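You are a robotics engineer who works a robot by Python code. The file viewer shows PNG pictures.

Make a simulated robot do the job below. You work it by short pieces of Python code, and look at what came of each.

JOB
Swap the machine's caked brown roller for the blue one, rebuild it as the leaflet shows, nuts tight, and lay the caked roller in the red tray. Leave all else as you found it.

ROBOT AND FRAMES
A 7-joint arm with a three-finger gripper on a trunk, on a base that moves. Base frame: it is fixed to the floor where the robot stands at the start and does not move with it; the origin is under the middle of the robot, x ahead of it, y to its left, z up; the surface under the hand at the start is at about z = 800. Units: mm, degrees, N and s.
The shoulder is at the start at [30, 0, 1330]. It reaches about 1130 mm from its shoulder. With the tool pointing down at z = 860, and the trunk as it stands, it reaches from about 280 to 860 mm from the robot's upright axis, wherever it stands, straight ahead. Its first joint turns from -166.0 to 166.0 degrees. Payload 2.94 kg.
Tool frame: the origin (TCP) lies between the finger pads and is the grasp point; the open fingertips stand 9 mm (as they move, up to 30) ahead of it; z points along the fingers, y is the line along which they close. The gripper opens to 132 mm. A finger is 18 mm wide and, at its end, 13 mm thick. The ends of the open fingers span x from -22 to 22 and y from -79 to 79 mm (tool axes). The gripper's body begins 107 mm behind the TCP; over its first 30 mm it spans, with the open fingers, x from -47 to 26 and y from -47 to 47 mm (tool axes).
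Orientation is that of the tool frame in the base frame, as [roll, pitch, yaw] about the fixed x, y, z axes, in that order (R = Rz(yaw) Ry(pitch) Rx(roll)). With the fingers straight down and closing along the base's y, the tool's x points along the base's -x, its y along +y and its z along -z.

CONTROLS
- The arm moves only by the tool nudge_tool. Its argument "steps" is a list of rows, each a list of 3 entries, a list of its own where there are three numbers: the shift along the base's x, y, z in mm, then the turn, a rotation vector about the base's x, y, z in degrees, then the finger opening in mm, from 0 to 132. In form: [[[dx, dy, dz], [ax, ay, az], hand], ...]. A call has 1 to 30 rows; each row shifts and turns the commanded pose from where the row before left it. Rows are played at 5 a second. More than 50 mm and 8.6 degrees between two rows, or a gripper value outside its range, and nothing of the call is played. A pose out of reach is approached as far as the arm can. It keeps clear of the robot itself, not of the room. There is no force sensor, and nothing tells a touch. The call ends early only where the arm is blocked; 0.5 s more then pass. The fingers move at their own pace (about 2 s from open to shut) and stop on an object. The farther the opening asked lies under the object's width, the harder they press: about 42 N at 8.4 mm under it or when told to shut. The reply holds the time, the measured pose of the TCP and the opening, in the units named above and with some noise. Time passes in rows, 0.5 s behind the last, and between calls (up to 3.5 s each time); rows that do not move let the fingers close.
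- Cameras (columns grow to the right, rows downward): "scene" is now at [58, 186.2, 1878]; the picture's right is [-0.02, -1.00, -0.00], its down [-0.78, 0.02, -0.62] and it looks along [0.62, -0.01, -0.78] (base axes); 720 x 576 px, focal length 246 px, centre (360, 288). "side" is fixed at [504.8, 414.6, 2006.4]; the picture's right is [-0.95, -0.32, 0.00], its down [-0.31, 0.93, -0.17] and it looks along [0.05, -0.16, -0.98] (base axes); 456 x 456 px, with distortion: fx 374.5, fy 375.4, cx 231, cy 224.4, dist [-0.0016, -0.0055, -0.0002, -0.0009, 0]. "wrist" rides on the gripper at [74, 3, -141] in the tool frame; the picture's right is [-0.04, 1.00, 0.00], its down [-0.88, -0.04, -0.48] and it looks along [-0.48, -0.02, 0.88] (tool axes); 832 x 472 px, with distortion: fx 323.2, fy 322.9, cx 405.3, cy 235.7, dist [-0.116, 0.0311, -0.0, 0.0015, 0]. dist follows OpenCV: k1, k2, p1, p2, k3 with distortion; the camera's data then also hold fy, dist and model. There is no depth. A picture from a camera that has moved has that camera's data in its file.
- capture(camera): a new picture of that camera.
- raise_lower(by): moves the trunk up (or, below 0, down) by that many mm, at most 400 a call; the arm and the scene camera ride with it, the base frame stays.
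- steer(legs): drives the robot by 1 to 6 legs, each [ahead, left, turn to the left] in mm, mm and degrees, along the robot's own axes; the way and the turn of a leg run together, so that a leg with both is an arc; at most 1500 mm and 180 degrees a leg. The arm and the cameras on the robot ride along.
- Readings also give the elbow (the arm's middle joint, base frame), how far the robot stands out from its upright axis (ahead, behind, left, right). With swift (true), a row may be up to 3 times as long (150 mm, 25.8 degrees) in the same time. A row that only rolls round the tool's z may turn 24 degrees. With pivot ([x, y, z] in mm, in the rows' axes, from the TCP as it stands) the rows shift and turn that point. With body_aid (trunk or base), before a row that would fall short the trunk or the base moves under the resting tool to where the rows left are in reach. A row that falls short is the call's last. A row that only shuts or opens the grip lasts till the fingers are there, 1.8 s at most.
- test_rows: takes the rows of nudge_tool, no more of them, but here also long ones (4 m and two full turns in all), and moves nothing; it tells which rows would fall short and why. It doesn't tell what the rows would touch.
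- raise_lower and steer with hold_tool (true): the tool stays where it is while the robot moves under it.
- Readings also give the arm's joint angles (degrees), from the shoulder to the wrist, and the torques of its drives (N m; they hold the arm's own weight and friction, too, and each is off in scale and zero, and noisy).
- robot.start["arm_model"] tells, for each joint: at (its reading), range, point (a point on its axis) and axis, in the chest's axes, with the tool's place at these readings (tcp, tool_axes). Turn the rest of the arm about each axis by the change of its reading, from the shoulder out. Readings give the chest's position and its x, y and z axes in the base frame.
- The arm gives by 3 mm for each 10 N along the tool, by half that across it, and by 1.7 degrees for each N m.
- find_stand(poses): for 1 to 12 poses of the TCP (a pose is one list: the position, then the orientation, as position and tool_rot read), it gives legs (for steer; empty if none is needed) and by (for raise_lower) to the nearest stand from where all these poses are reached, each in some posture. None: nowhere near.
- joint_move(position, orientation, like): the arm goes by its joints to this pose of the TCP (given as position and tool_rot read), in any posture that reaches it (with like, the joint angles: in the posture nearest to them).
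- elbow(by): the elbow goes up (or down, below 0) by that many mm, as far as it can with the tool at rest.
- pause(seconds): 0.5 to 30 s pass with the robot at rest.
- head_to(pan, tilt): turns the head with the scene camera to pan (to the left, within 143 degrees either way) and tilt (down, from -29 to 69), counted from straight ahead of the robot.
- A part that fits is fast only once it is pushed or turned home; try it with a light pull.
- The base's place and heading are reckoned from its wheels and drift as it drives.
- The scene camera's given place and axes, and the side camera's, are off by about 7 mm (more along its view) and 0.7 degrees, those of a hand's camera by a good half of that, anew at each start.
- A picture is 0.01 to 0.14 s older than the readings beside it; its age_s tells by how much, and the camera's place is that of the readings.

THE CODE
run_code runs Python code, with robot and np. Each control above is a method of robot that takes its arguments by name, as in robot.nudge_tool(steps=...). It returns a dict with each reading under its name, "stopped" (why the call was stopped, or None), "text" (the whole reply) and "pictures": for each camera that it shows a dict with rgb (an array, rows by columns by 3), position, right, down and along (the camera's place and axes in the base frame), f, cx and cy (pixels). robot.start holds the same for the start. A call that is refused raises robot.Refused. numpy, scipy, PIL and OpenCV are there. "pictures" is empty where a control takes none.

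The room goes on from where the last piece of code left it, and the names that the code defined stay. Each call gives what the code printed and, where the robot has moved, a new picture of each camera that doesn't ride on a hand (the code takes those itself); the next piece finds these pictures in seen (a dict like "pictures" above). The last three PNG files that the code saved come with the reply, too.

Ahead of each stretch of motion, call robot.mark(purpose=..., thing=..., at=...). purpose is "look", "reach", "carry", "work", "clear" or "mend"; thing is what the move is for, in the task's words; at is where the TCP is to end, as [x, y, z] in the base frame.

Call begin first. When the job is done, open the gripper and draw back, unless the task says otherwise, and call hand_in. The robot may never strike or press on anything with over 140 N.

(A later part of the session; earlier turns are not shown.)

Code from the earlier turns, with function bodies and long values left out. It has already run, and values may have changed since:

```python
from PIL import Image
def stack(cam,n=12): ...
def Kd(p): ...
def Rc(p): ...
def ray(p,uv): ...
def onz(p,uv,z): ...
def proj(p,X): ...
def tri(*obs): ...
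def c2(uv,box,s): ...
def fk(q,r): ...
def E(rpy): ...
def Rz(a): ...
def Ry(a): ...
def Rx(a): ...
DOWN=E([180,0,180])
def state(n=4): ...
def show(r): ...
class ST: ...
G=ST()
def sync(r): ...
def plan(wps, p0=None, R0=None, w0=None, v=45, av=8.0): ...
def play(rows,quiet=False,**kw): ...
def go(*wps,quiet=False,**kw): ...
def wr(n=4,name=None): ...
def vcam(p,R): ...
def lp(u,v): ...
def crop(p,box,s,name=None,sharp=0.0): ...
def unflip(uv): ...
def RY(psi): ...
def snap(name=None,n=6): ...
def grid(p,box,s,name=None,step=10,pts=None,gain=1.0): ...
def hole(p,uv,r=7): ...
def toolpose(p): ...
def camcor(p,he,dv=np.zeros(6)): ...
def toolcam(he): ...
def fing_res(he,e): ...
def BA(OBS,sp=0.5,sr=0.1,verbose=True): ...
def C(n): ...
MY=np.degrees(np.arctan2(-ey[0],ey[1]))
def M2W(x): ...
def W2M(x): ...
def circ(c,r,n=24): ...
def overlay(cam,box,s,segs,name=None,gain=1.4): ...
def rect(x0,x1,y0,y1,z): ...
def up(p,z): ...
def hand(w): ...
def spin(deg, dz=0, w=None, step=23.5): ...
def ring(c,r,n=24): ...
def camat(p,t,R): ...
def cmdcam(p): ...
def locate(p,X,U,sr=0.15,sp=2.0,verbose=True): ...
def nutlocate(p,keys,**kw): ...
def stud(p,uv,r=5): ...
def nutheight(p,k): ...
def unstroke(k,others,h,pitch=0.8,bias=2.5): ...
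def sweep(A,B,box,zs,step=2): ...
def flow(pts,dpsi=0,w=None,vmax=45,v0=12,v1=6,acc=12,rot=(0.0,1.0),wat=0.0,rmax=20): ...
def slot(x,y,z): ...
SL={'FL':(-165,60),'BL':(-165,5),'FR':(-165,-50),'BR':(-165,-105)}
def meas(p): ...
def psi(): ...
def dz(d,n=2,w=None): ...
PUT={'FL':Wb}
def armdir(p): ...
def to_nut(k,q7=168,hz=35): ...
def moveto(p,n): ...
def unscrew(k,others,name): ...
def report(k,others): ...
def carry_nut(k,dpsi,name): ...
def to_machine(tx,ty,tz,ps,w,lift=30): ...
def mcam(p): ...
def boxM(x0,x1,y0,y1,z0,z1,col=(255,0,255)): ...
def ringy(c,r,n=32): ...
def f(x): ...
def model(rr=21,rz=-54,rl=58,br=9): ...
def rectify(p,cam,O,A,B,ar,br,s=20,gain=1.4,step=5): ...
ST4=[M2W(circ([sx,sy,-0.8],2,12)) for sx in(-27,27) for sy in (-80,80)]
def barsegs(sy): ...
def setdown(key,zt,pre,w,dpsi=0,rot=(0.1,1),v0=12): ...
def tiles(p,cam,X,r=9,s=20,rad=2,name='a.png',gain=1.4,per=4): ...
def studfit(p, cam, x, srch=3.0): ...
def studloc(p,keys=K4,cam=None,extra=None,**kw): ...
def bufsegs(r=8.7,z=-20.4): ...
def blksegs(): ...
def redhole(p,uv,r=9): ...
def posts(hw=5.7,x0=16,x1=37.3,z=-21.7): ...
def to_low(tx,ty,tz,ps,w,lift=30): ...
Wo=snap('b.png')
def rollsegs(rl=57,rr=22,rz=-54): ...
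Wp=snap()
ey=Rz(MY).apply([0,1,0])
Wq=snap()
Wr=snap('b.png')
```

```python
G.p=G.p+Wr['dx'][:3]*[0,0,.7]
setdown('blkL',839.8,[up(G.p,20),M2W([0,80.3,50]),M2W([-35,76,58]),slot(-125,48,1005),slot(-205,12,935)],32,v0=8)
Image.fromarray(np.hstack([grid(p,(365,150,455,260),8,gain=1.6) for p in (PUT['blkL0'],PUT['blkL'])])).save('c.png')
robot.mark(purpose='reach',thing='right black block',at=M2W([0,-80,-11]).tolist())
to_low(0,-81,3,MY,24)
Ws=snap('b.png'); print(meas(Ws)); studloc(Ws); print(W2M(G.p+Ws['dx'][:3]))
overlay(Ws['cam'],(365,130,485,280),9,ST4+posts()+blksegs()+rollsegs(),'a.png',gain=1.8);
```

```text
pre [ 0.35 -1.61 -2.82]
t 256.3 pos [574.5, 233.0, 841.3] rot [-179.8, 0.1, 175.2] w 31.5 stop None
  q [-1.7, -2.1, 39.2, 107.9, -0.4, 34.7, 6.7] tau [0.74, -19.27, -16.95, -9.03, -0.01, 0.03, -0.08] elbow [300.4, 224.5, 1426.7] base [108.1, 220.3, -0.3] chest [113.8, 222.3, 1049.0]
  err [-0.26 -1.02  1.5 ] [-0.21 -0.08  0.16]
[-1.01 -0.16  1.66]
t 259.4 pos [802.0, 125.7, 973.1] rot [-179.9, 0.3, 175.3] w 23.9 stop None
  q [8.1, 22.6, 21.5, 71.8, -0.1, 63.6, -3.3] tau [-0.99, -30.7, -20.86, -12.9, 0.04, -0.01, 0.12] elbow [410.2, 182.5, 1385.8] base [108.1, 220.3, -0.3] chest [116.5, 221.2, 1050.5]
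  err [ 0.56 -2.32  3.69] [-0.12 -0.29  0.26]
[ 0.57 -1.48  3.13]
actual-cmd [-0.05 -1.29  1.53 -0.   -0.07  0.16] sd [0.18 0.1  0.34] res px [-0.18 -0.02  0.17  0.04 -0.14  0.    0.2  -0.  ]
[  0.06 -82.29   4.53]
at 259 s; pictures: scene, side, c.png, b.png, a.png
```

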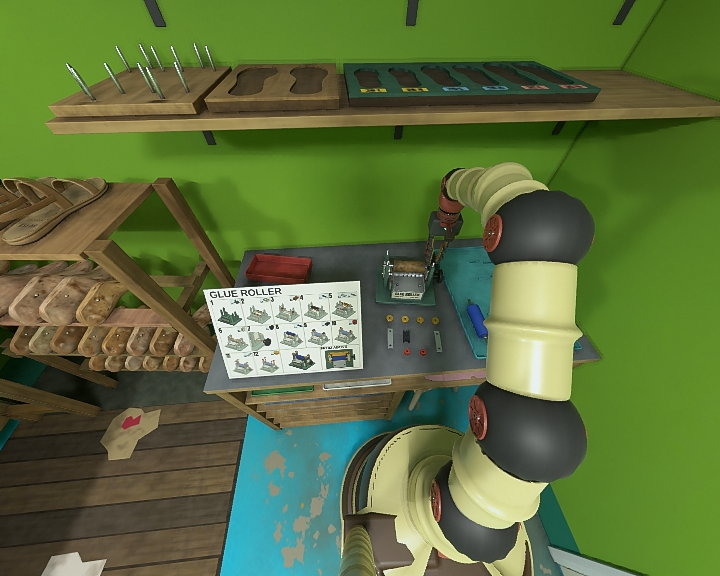

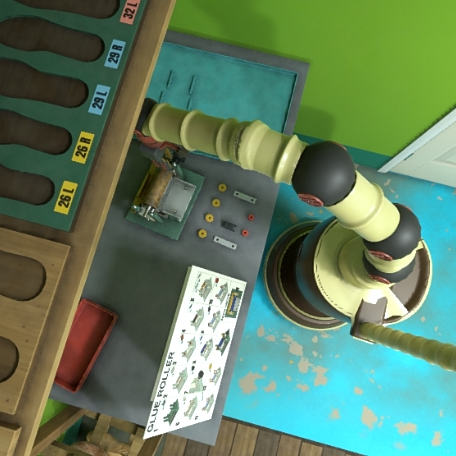

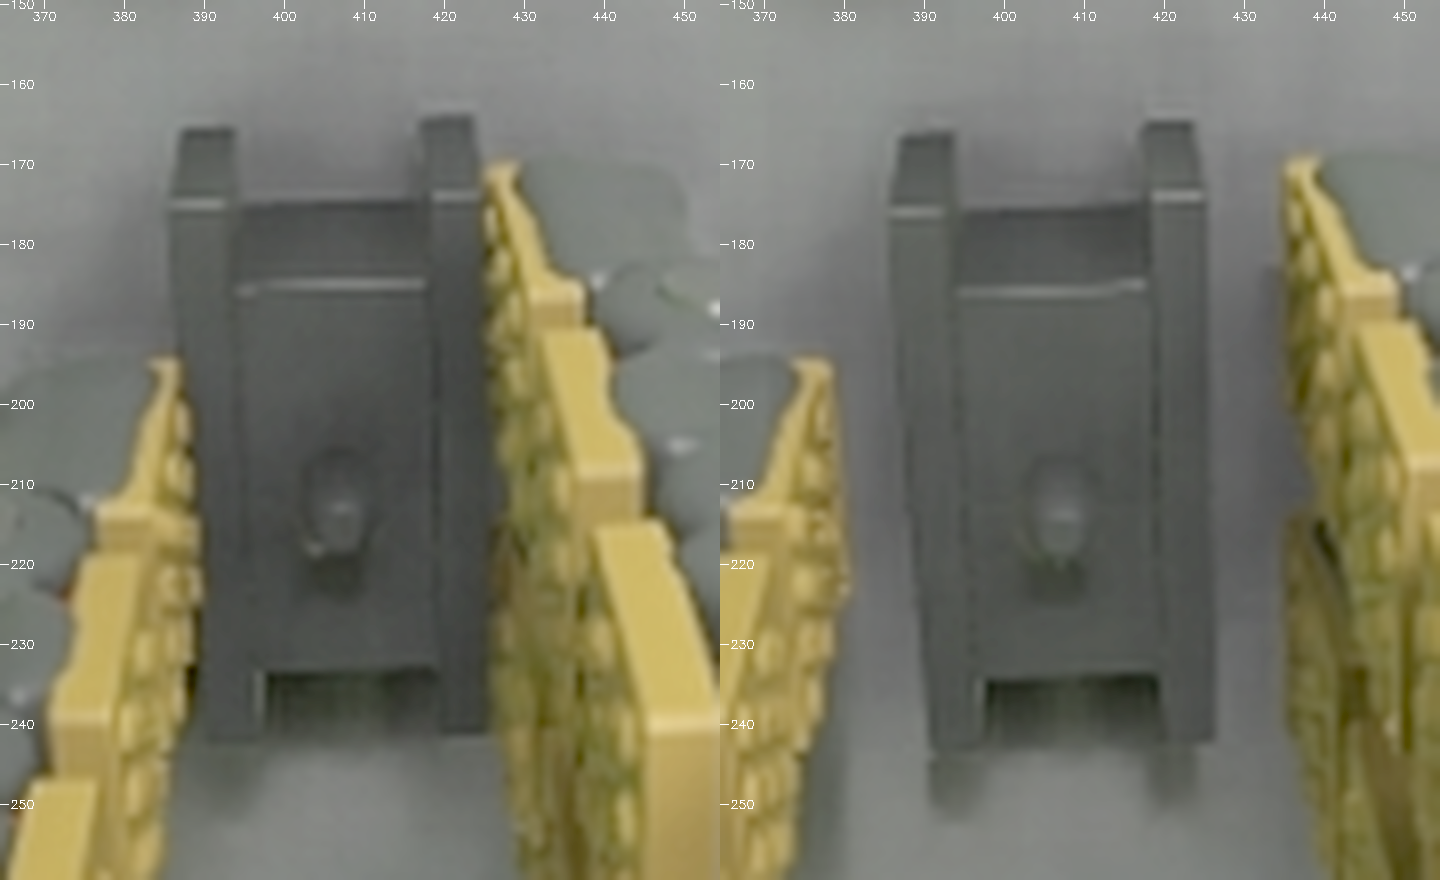

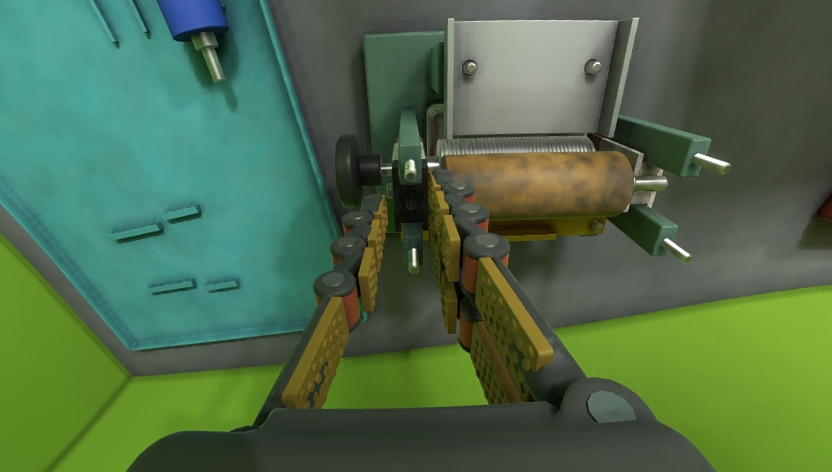

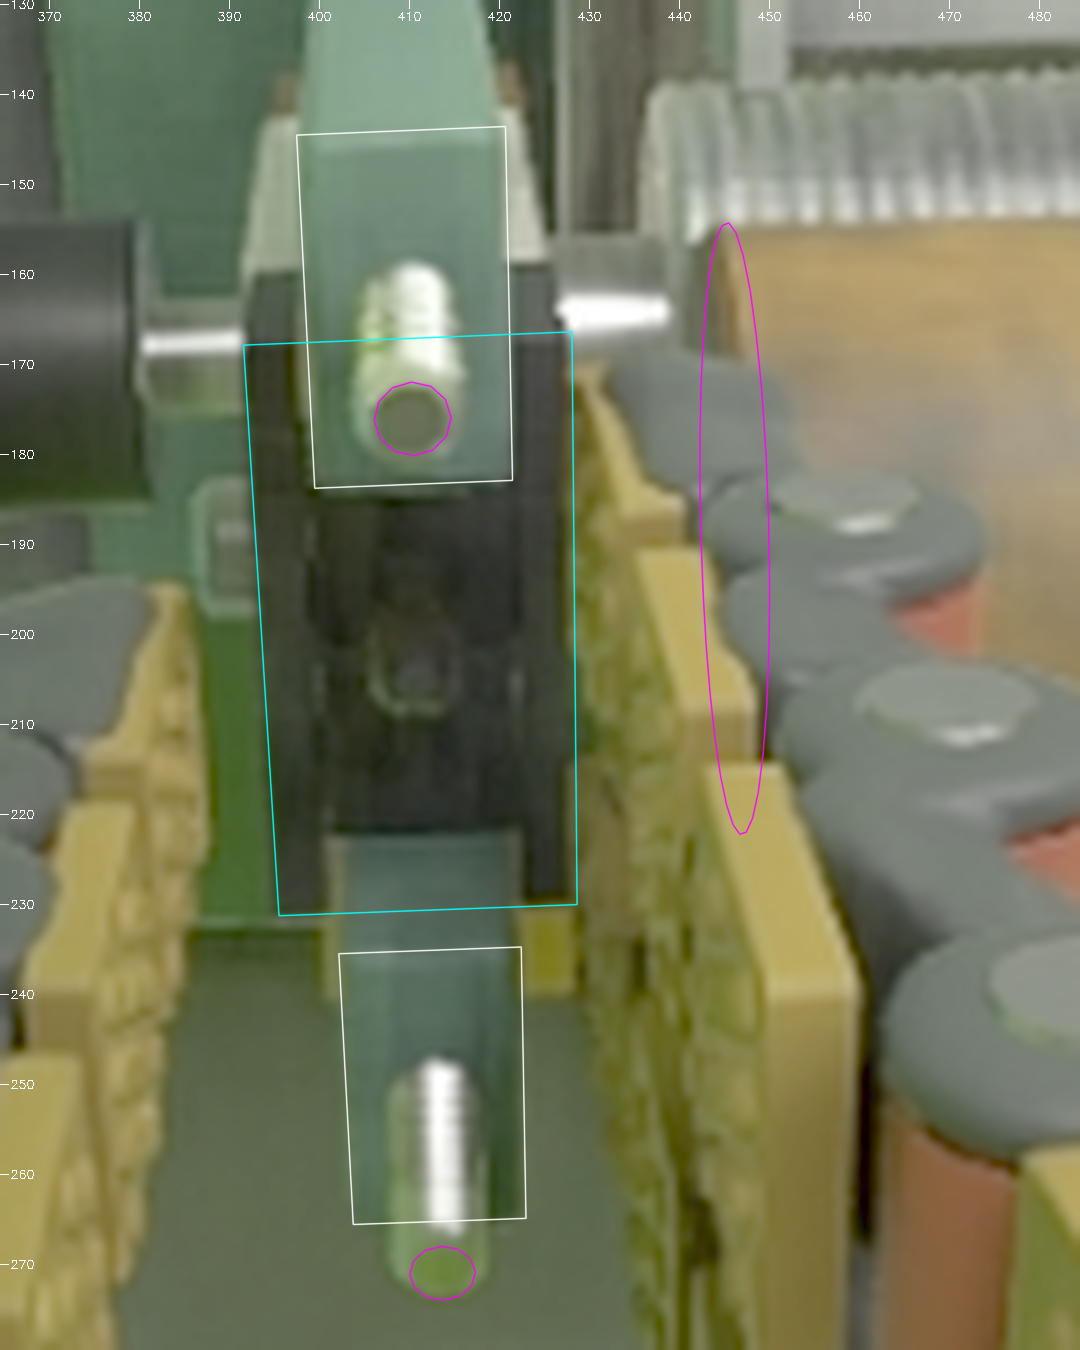

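```python
G.p=G.p+Ws['dx'][:3]
play(moveto(M2W([0,-81.8,1]),1)+[[[0,0,d],[0,0,0],24.0] for d in (-3,-3,-3,-2.0,-1.5)])
Wt=snap(); print(meas(Wt)); studloc(Wt); print(W2M(G.p+Wt['dx'][:3]))
overlay(Wt['cam'],(365,130,485,280),9,ST4+posts()+blksegs()+rollsegs(),'a.png',gain=1.8);
```

```text
t 260.9 pos [802.1, 126.8, 960.9] rot [-179.9, 0.3, 175.1] w 23.2 stop None
  q [8.2, 23.3, 21.9, 71.8, 0.1, 62.4, -3.5] tau [-0.69, -24.72, -16.43, -10.33, 0.1, -0.73, 0.02] elbow [414.8, 178.8, 1385.0] base [108.1, 220.3, -0.3] chest [115.0, 222.6, 1049.6]
  err [ 0.73 -0.43  5.99] [-0.13 -0.29  0.06]
[ 0.43 -0.21  5.71]
actual-cmd [-0.08  0.31  5.3  -0.04 -0.13  0.07] sd [0.18 0.1  0.31] res px [ 0.1  -0.18 -0.19  0.26 -0.24  0.15  0.39 -0.18]
[ -0.11 -81.49  -6.2 ]
at 261 s; pictures: scene, side, a.png
```

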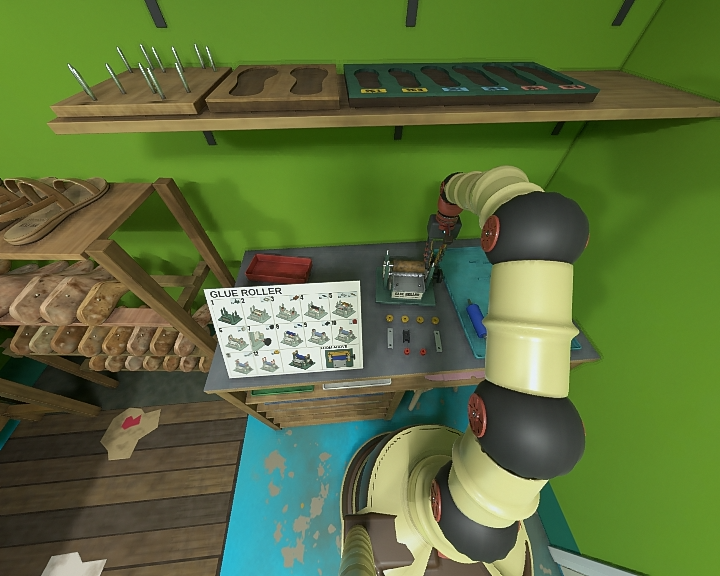

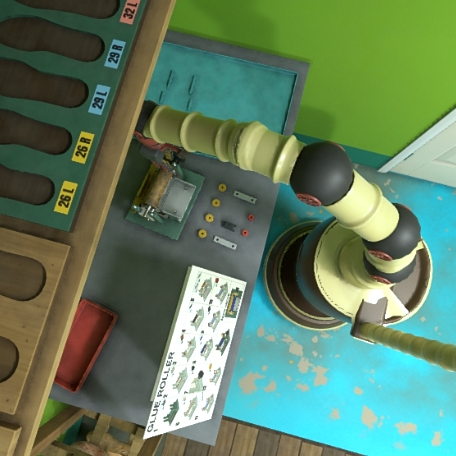

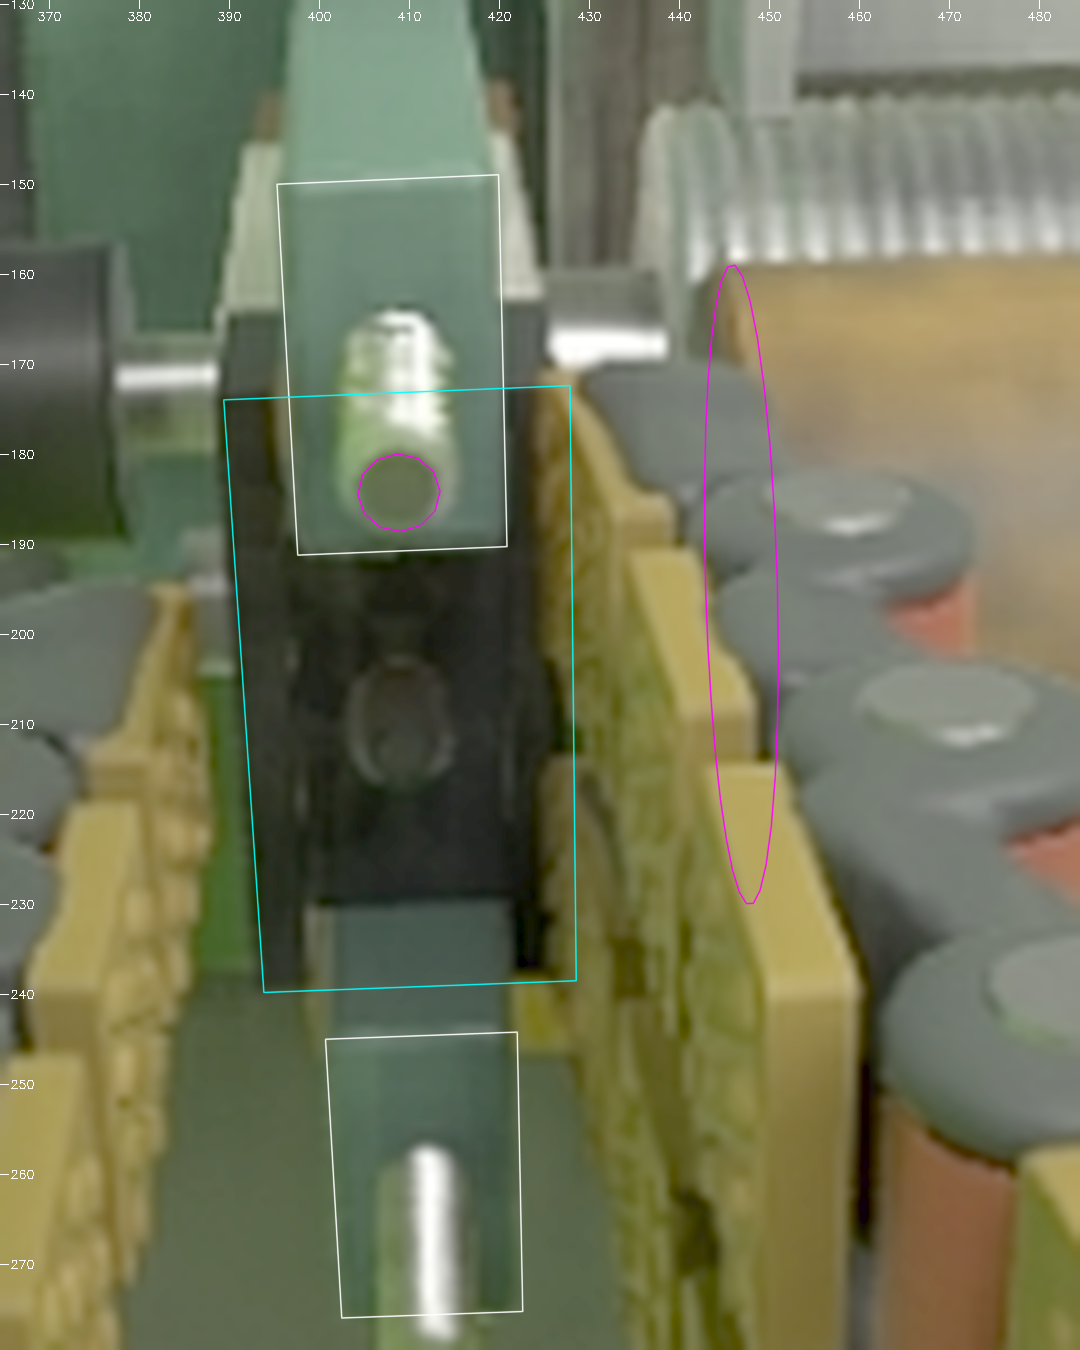

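```python
def tippose(x,y,z,pit):
    R=Rz(MY)*Ry(-pit)*DOWN
    return M2W([x,y,z])-30*R.apply([0,0,1]),R
robot.mark(purpose='mend',thing='right black block',at=M2W([0,-81.7,-11]).tolist())
wp=[tippose(0,-81.7,-31,0)+(24,6),tippose(0,-81.7,-29,10)+(24,6),tippose(0,-81.7,-38.5,10)+(24,2.5)]
play(plan(wp,av=5))
Wu=snap(); print(meas(Wu)); studloc(Wu); print(W2M(G.p+Wu['dx'][:3]+30*G.R.apply([0,0,1])))
overlay(Wu['cam'],(365,130,485,280),9,ST4+posts()+blksegs()+rollsegs(),'a.png',gain=1.8);
```

```text
t 262.8 pos [799.1, 127.4, 963.0] rot [180.0, 10.3, 175.0] w 23.7 stop None
  q [8.4, 15.1, 26.1, 79.9, 1.0, 48.5, -4.1] tau [0.26, -23.35, -16.71, -10.83, -0.16, -0.46, -0.07] elbow [372.9, 187.1, 1409.5] base [108.1, 220.3, -0.3] chest [115.0, 222.8, 1049.6]
  err [ 2.91 -0.38  5.55] [-0.03 -0.3  -0.04]
[1.8  0.09 5.46]
actual-cmd [ 2.13  0.31  2.87  0.33 -0.11  0.42] sd [0.23 0.1  0.29] res px [-1.83 -0.44  2.28  0.07 -0.06  0.4   0.06  0.07]
[  2.1  -81.2  -35.63]
at 263 s; pictures: scene, side, a.png
```

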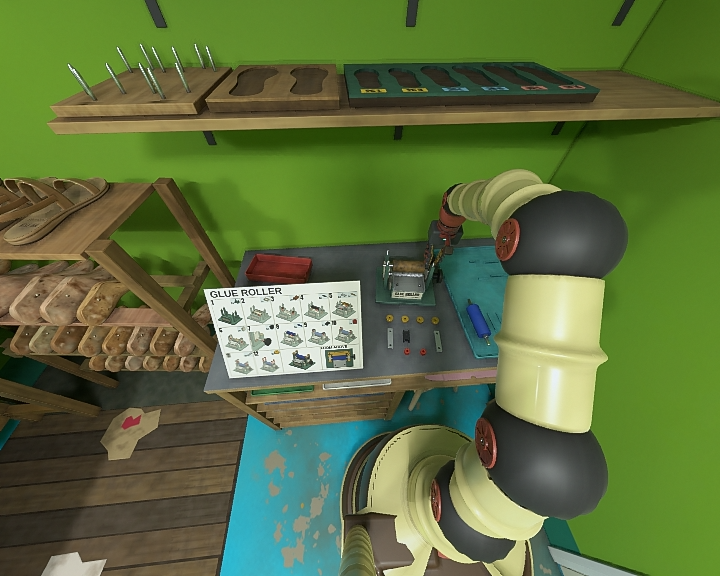

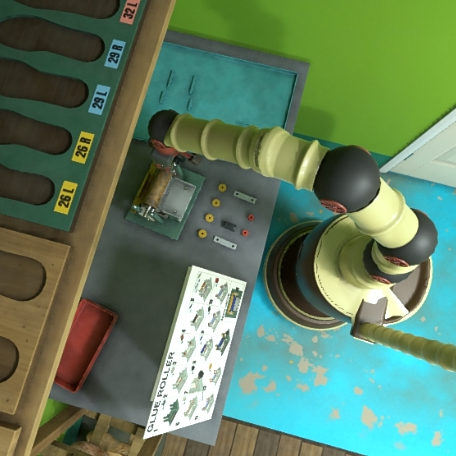

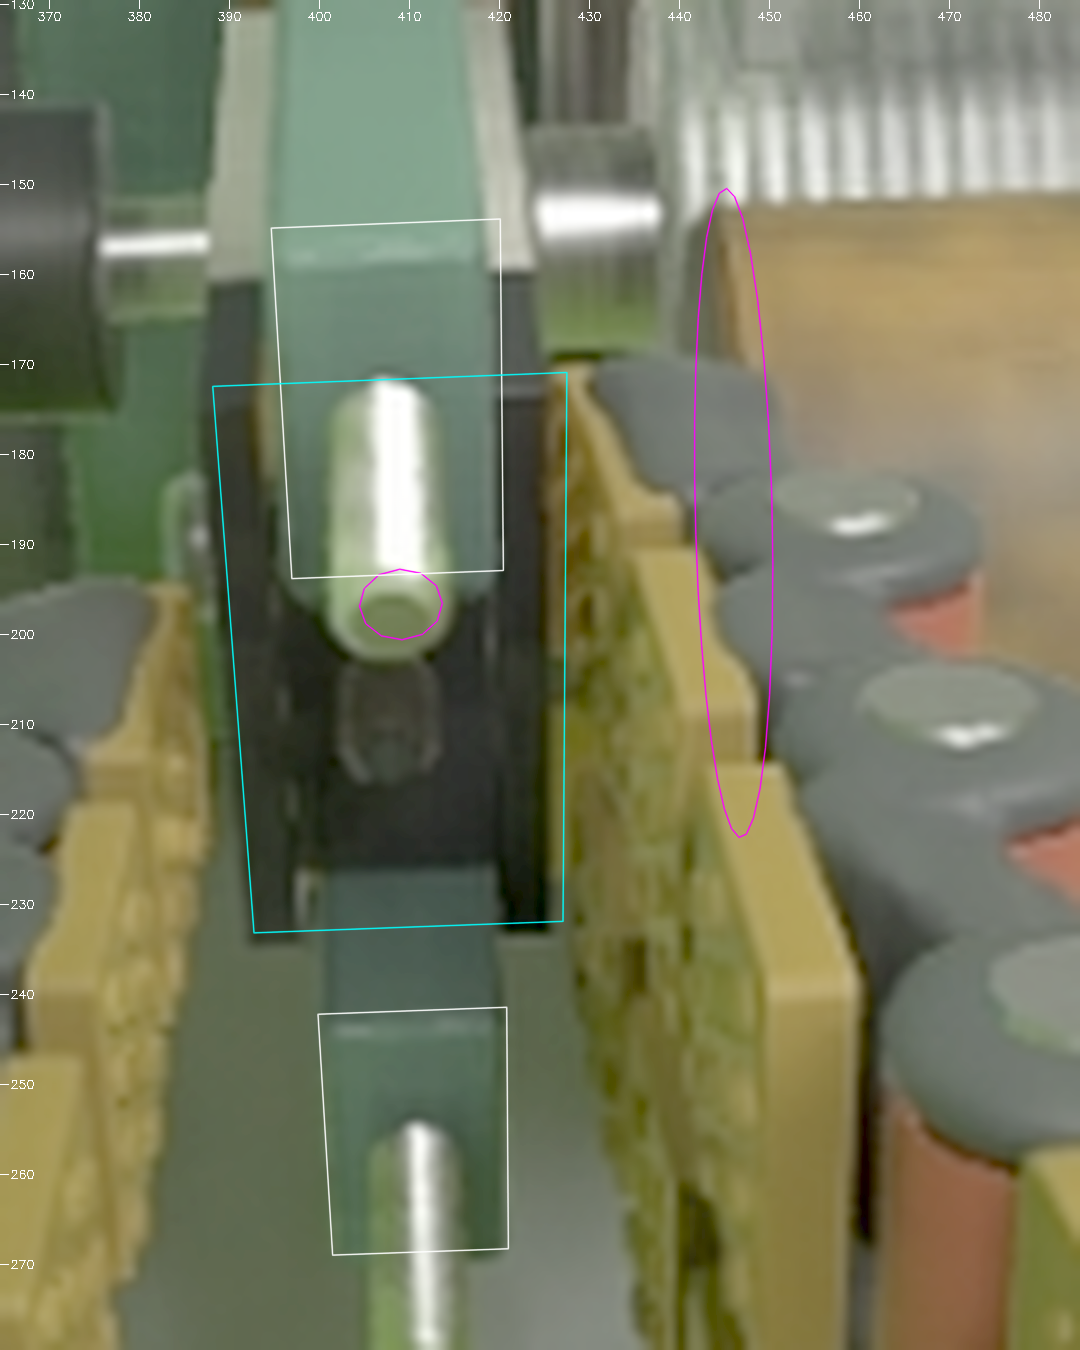

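```python
play([[(0.9*ey+[0,0,0.7]).tolist(),[0,0,0],24.0] for i in range(3)])
Wv=snap(); print(meas(Wv)); studloc(Wv,keys=('BR','FL','BL')); print(W2M(G.p+Wv['dx'][:3]+30*G.R.apply([0,0,1])))
overlay(Wv['cam'],(365,130,485,280),9,ST4+posts()+blksegs()+rollsegs(),'a.png',gain=1.8)
studloc(Wu,keys=('BR','FL','BL')); print(W2M(Wu['cmd'][0]+Wu['dx'][:3]+30*G.R.apply([0,0,1])))
Image.fromarray(np.hstack([overlay(p['cam'],(590,130,690,240),8,rollsegs(),gain=1.6) for p in (Wu,Wv)])).save('b.png')
```

```text
t 263.6 pos [798.0, 129.8, 961.6] rot [-179.9, 10.1, 175.0] w 23.2 stop None
  q [8.2, 15.2, 26.0, 79.8, 0.9, 48.7, -3.8] tau [-0.52, -26.5, -18.1, -11.83, 0.15, -0.83, 0.06] elbow [374.1, 185.2, 1407.1] base [108.1, 220.2, -0.3] chest [115.3, 222.4, 1049.4]
  err [ 1.58 -0.67  2.05] [-0.11 -0.09 -0.06]
[ 0.94 -0.16  2.29]
actual-cmd [ 0.06 -0.24  1.89  0.06 -0.   -0.01] sd [0.29 0.17 0.28] res px [-0.06 -0.03 -0.04  0.1   0.12 -0.06]
[  0.08 -79.23 -34.51]
actual-cmd [ 2.23  1.65  2.93 -0.04 -0.09  0.09] sd [0.28 0.17 0.28] res px [ 0.06  0.08 -0.09 -0.18  0.08  0.19]
[  2.08 -79.86 -35.57]
at 264 s; pictures: scene, side, a.png, b.png
```

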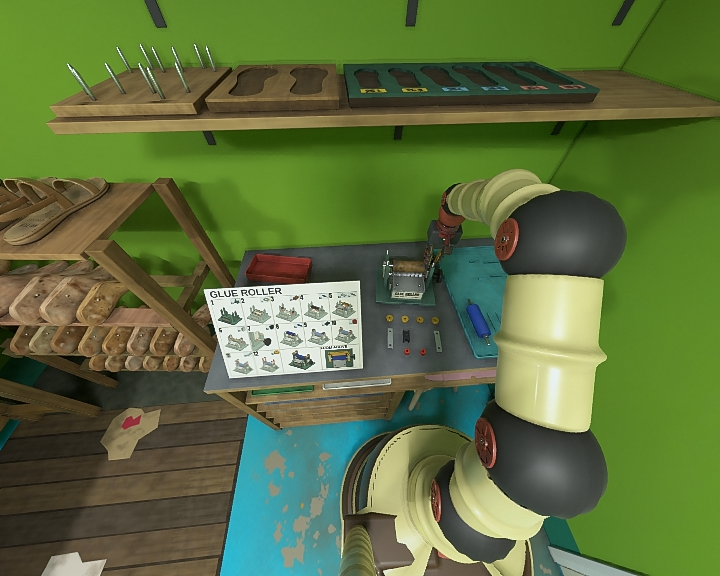

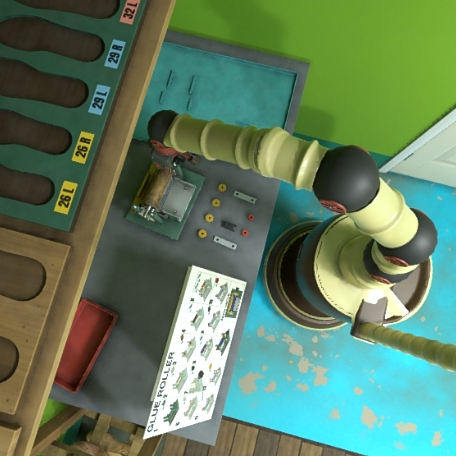

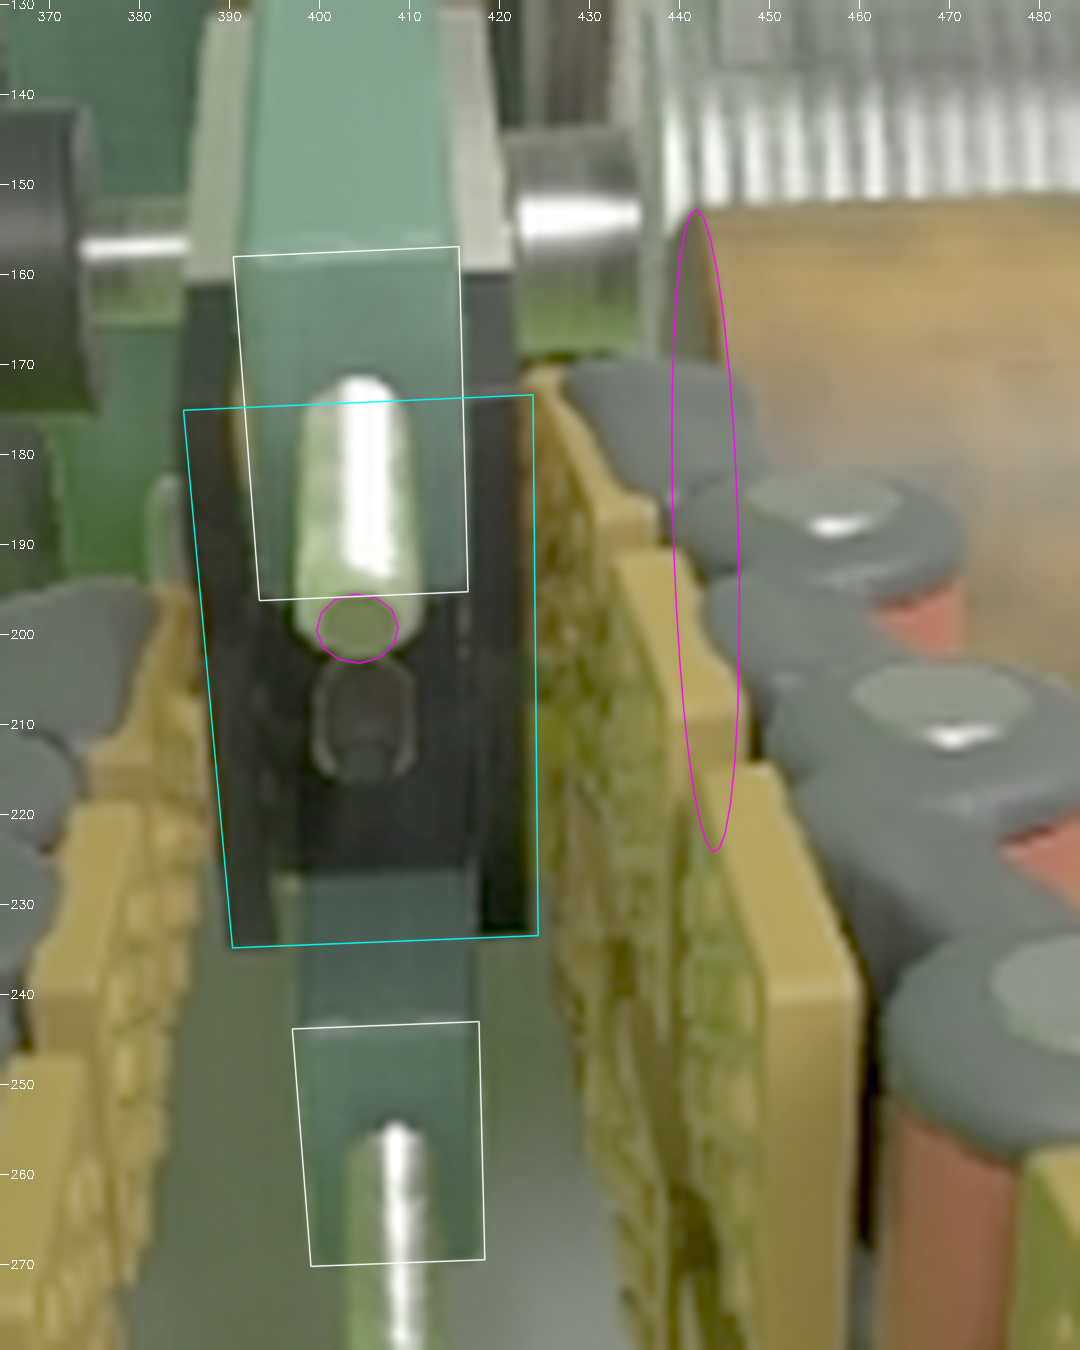

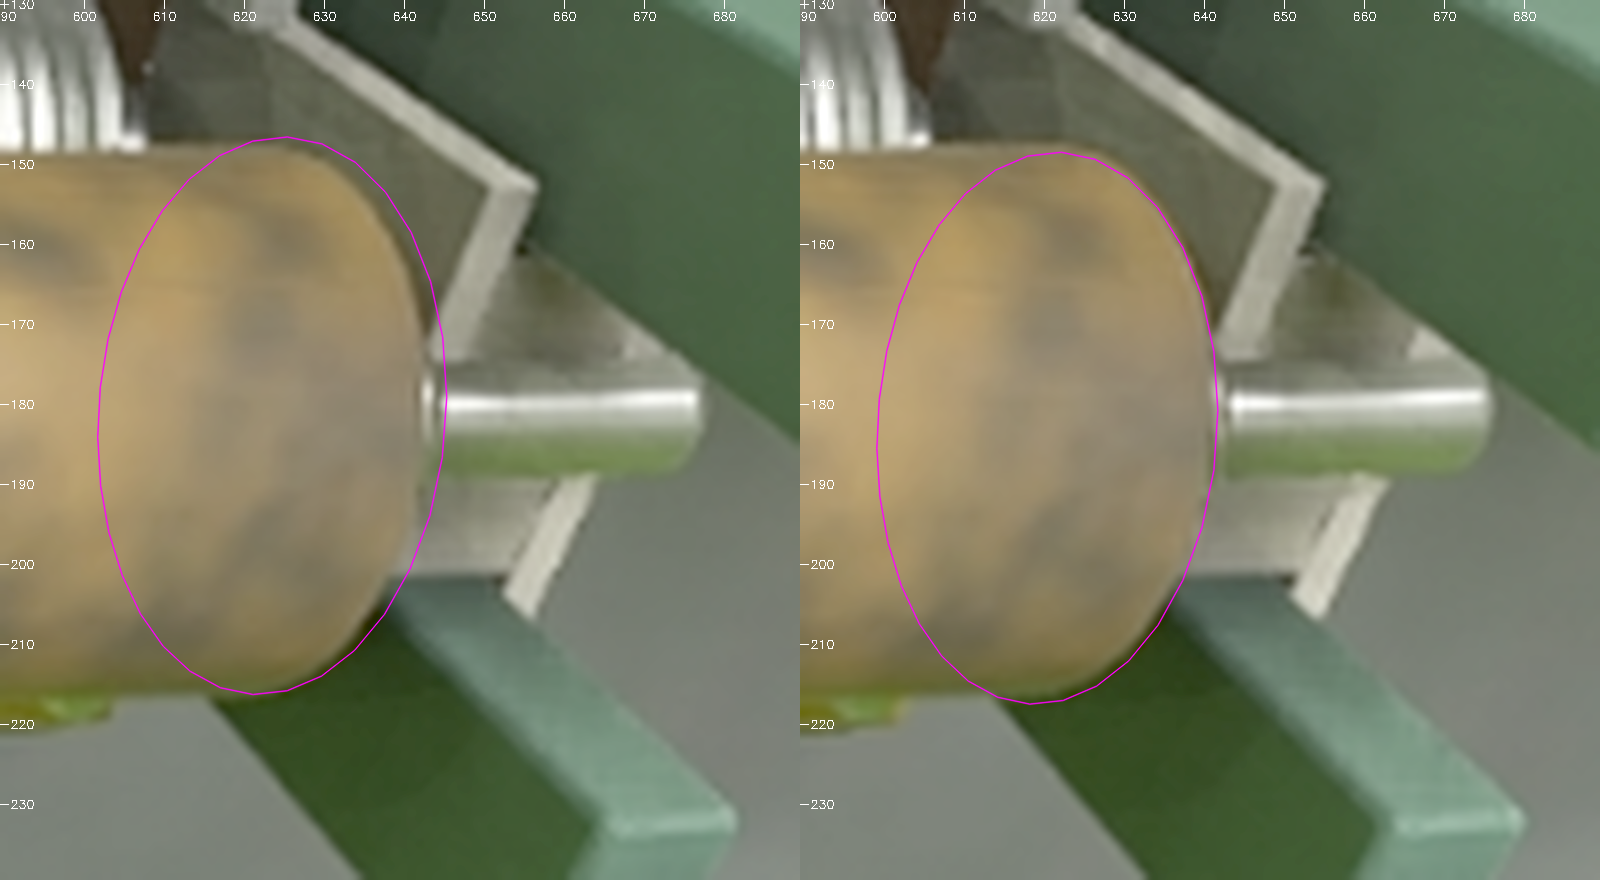

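```python
wp=[tippose(0,-81.7,-36.4,10)+(24,1.5),tippose(0,-81.7,-39,10)+(24,1.5),tippose(0,-81.7,-41.5,0)+(24,2)]
play(plan(wp,av=3.4))
Ww=snap(); print(meas(Ww)); studloc(Ww); print(W2M(G.p+Ww['dx'][:3]+30*G.R.apply([0,0,1])))
overlay(Ww['cam'],(365,130,485,280),9,ST4+posts()+blksegs()+rollsegs(),'a.png',gain=1.8);
```

```text
t 265.4 pos [802.6, 126.7, 960.6] rot [179.8, 0.3, 175.1] w 23.2 stop None
  q [8.2, 23.4, 21.9, 71.7, 0.3, 62.6, -3.5] tau [-0.25, -23.54, -14.84, -9.36, -0.12, -0.72, 0.15] elbow [414.6, 182.2, 1383.2] base [108.1, 220.2, -0.3] chest [115.0, 222.5, 1049.6]
  err [ 1.22 -0.63  5.69] [ 0.17 -0.32  0.06]
[ 0.22 -0.17  5.9 ]
actual-cmd [ 0.44 -0.23  5.87  0.18 -0.09  0.02] sd [0.18 0.1  0.32] res px [ 0.15  0.16 -0.37 -0.21 -0.21  0.11  0.49 -0.05]
[  0.46 -81.89 -35.63]
at 265 s; pictures: scene, side, a.png
```

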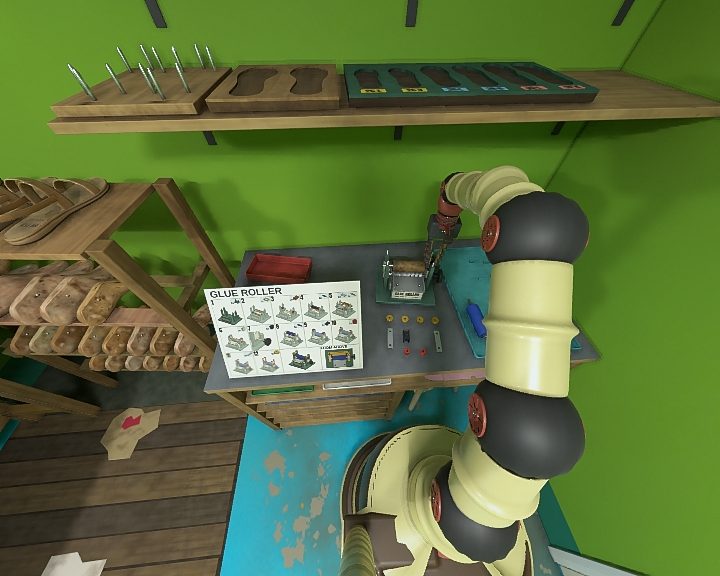

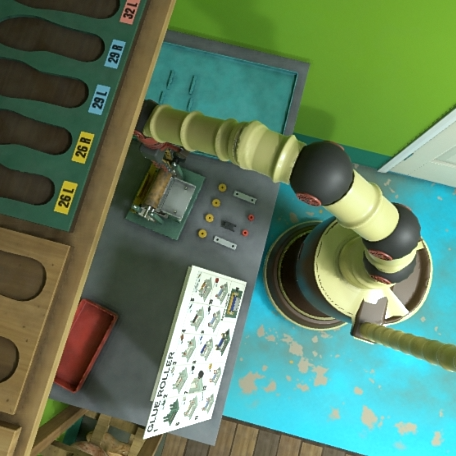

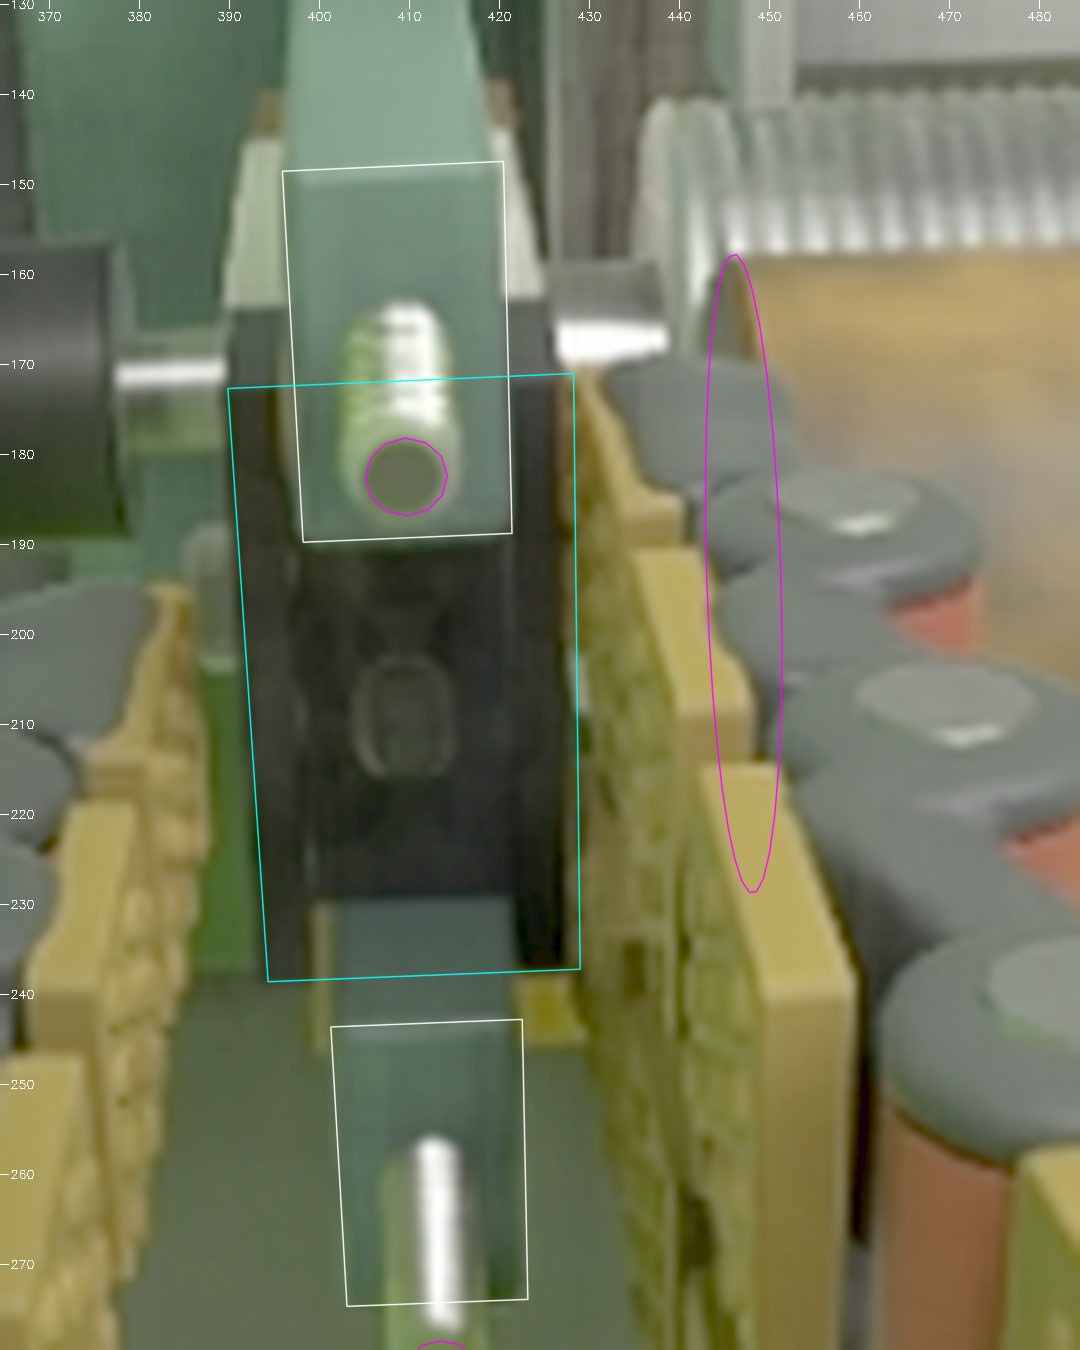

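```python
play(plan([tippose(0,-81.5,-34,0)+(24,4)]))
Wx=snap(); print(meas(Wx)); studloc(Wx); print(W2M(G.p+Wx['dx'][:3]+30*G.R.apply([0,0,1])))
Image.fromarray(np.hstack([grid(p,(410,150,460,245),14,gain=2.0,step=5) for p in (Ww,Wx)])).save('a.png')
```

```text
t 266.2 pos [802.8, 127.1, 960.9] rot [-179.8, 0.2, 175.0] w 23.2 stop None
  q [8.0, 23.1, 21.9, 71.9, -0.2, 62.6, -3.0] tau [-1.15, -32.12, -20.14, -12.42, 0.28, 0.0, 0.08] elbow [413.0, 183.7, 1385.0] base [108.1, 220.3, -0.3] chest [116.7, 221.1, 1048.4]
  err [ 1.4  -0.43 -1.51] [-0.22 -0.18 -0.04]
[ 1.1  -0.2  -1.24]
actual-cmd [ 1.12  0.17 -1.81 -0.06 -0.1   0.11] sd [0.18 0.09 0.32] res px [ 0.03 -0.06 -0.19  0.07 -0.34  0.41  0.59 -0.46]
[  1.1  -81.23 -35.81]
at 266 s; pictures: scene, side, a.png
```

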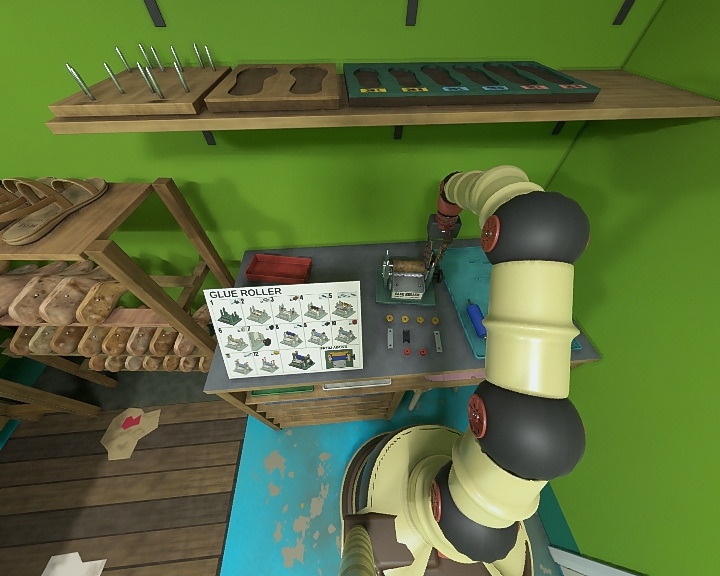

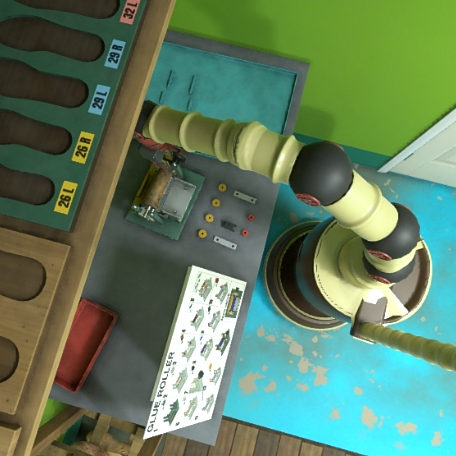

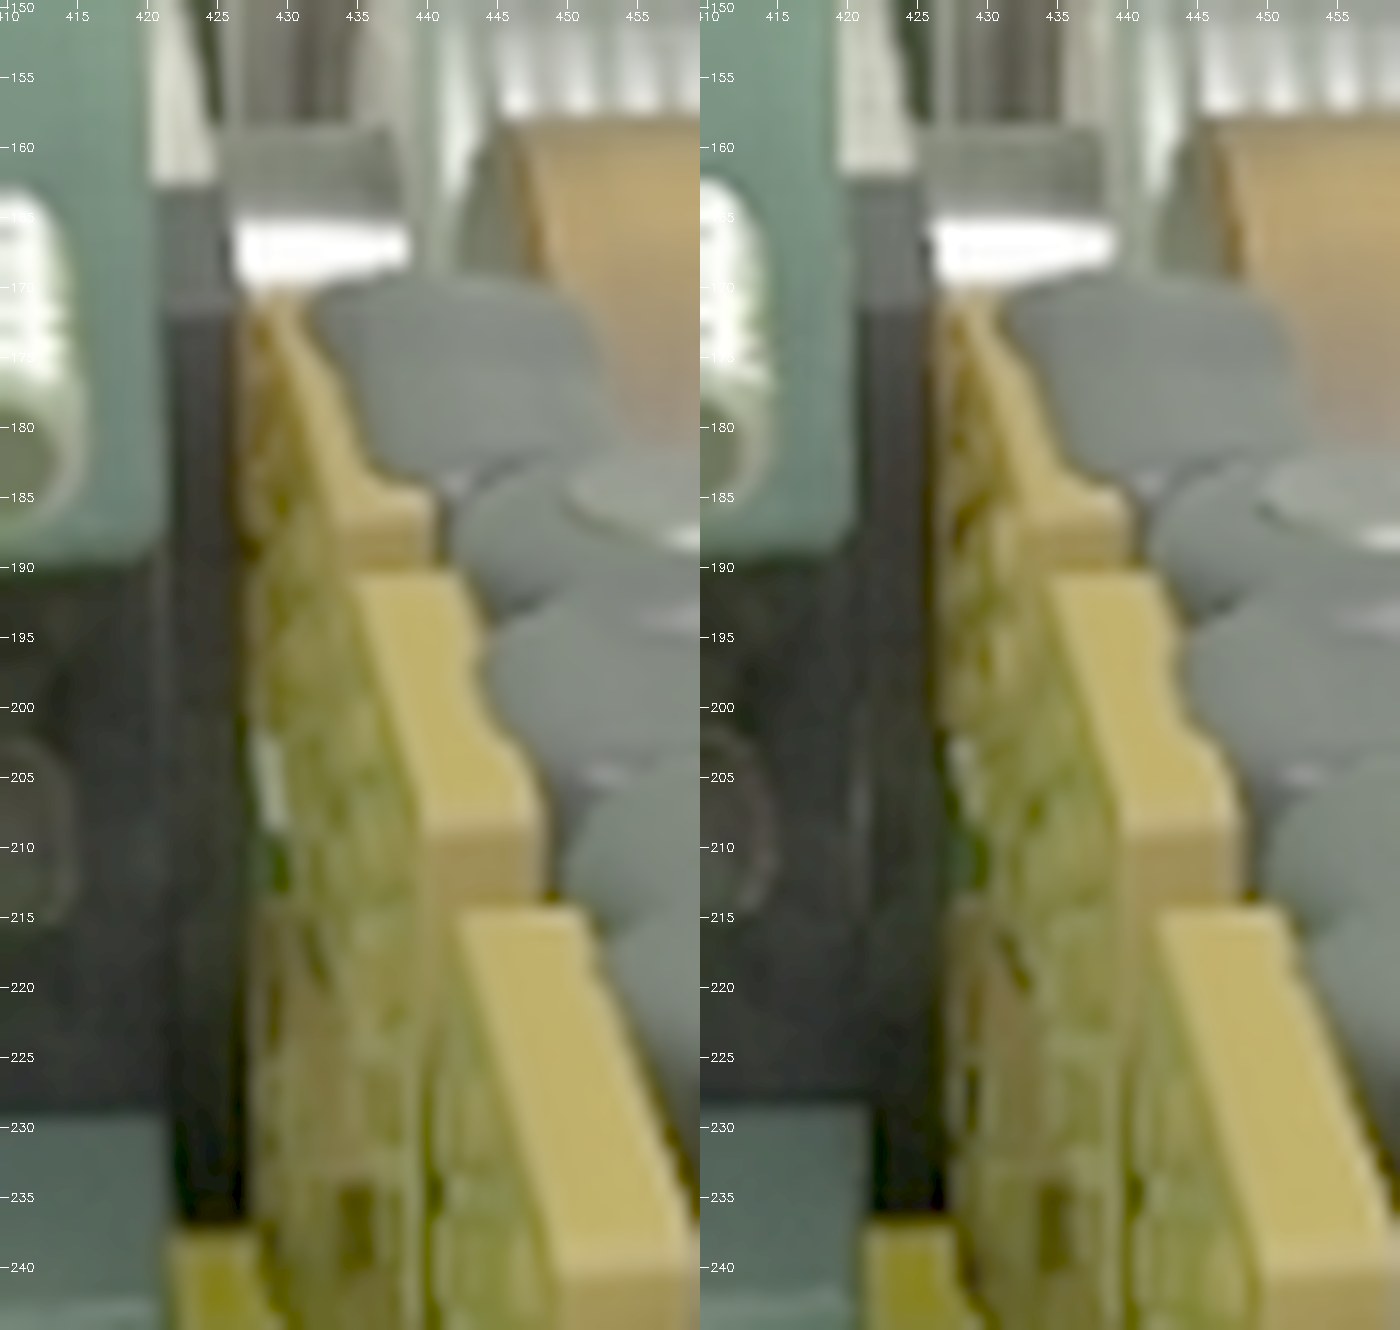

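```python
play(hand(33))
Wy=snap(); print(meas(Wy)); studloc(Wy); print(W2M(G.p+Wy['dx'][:3]+30*G.R.apply([0,0,1])))
Image.fromarray(np.hstack([grid(p,(410,150,470,245),12,gain=2.0,step=5) for p in (Wx,Wy)])).save('a.png')
Image.fromarray(np.hstack([overlay(p['cam'],(610,140,700,230),9,rollsegs(),gain=1.6) for p in (Wx,Wy)])).save('b.png')
```

```text
t 267.1 pos [802.6, 126.9, 963.3] rot [-179.7, 0.2, 175.0] w 32.9 stop None
  q [8.0, 23.1, 21.8, 71.8, -0.3, 62.8, -3.0] tau [-0.95, -29.94, -19.95, -12.97, 0.41, 0.01, 0.03] elbow [413.0, 183.7, 1385.0] base [108.1, 220.3, -0.3] chest [116.4, 221.2, 1048.6]
  err [ 1.2  -0.63  0.89] [-0.32 -0.17 -0.04]
[ 0.82 -0.15  0.79]
actual-cmd [ 0.83 -0.21 -0.14 -0.18 -0.13  0.18] sd [0.18 0.1  0.32] res px [ 0.33 -0.03 -0.48  0.23 -0.35  0.12  0.51 -0.33]
[  0.84 -81.64 -34.14]
at 267 s; pictures: scene, side, a.png, b.png
```

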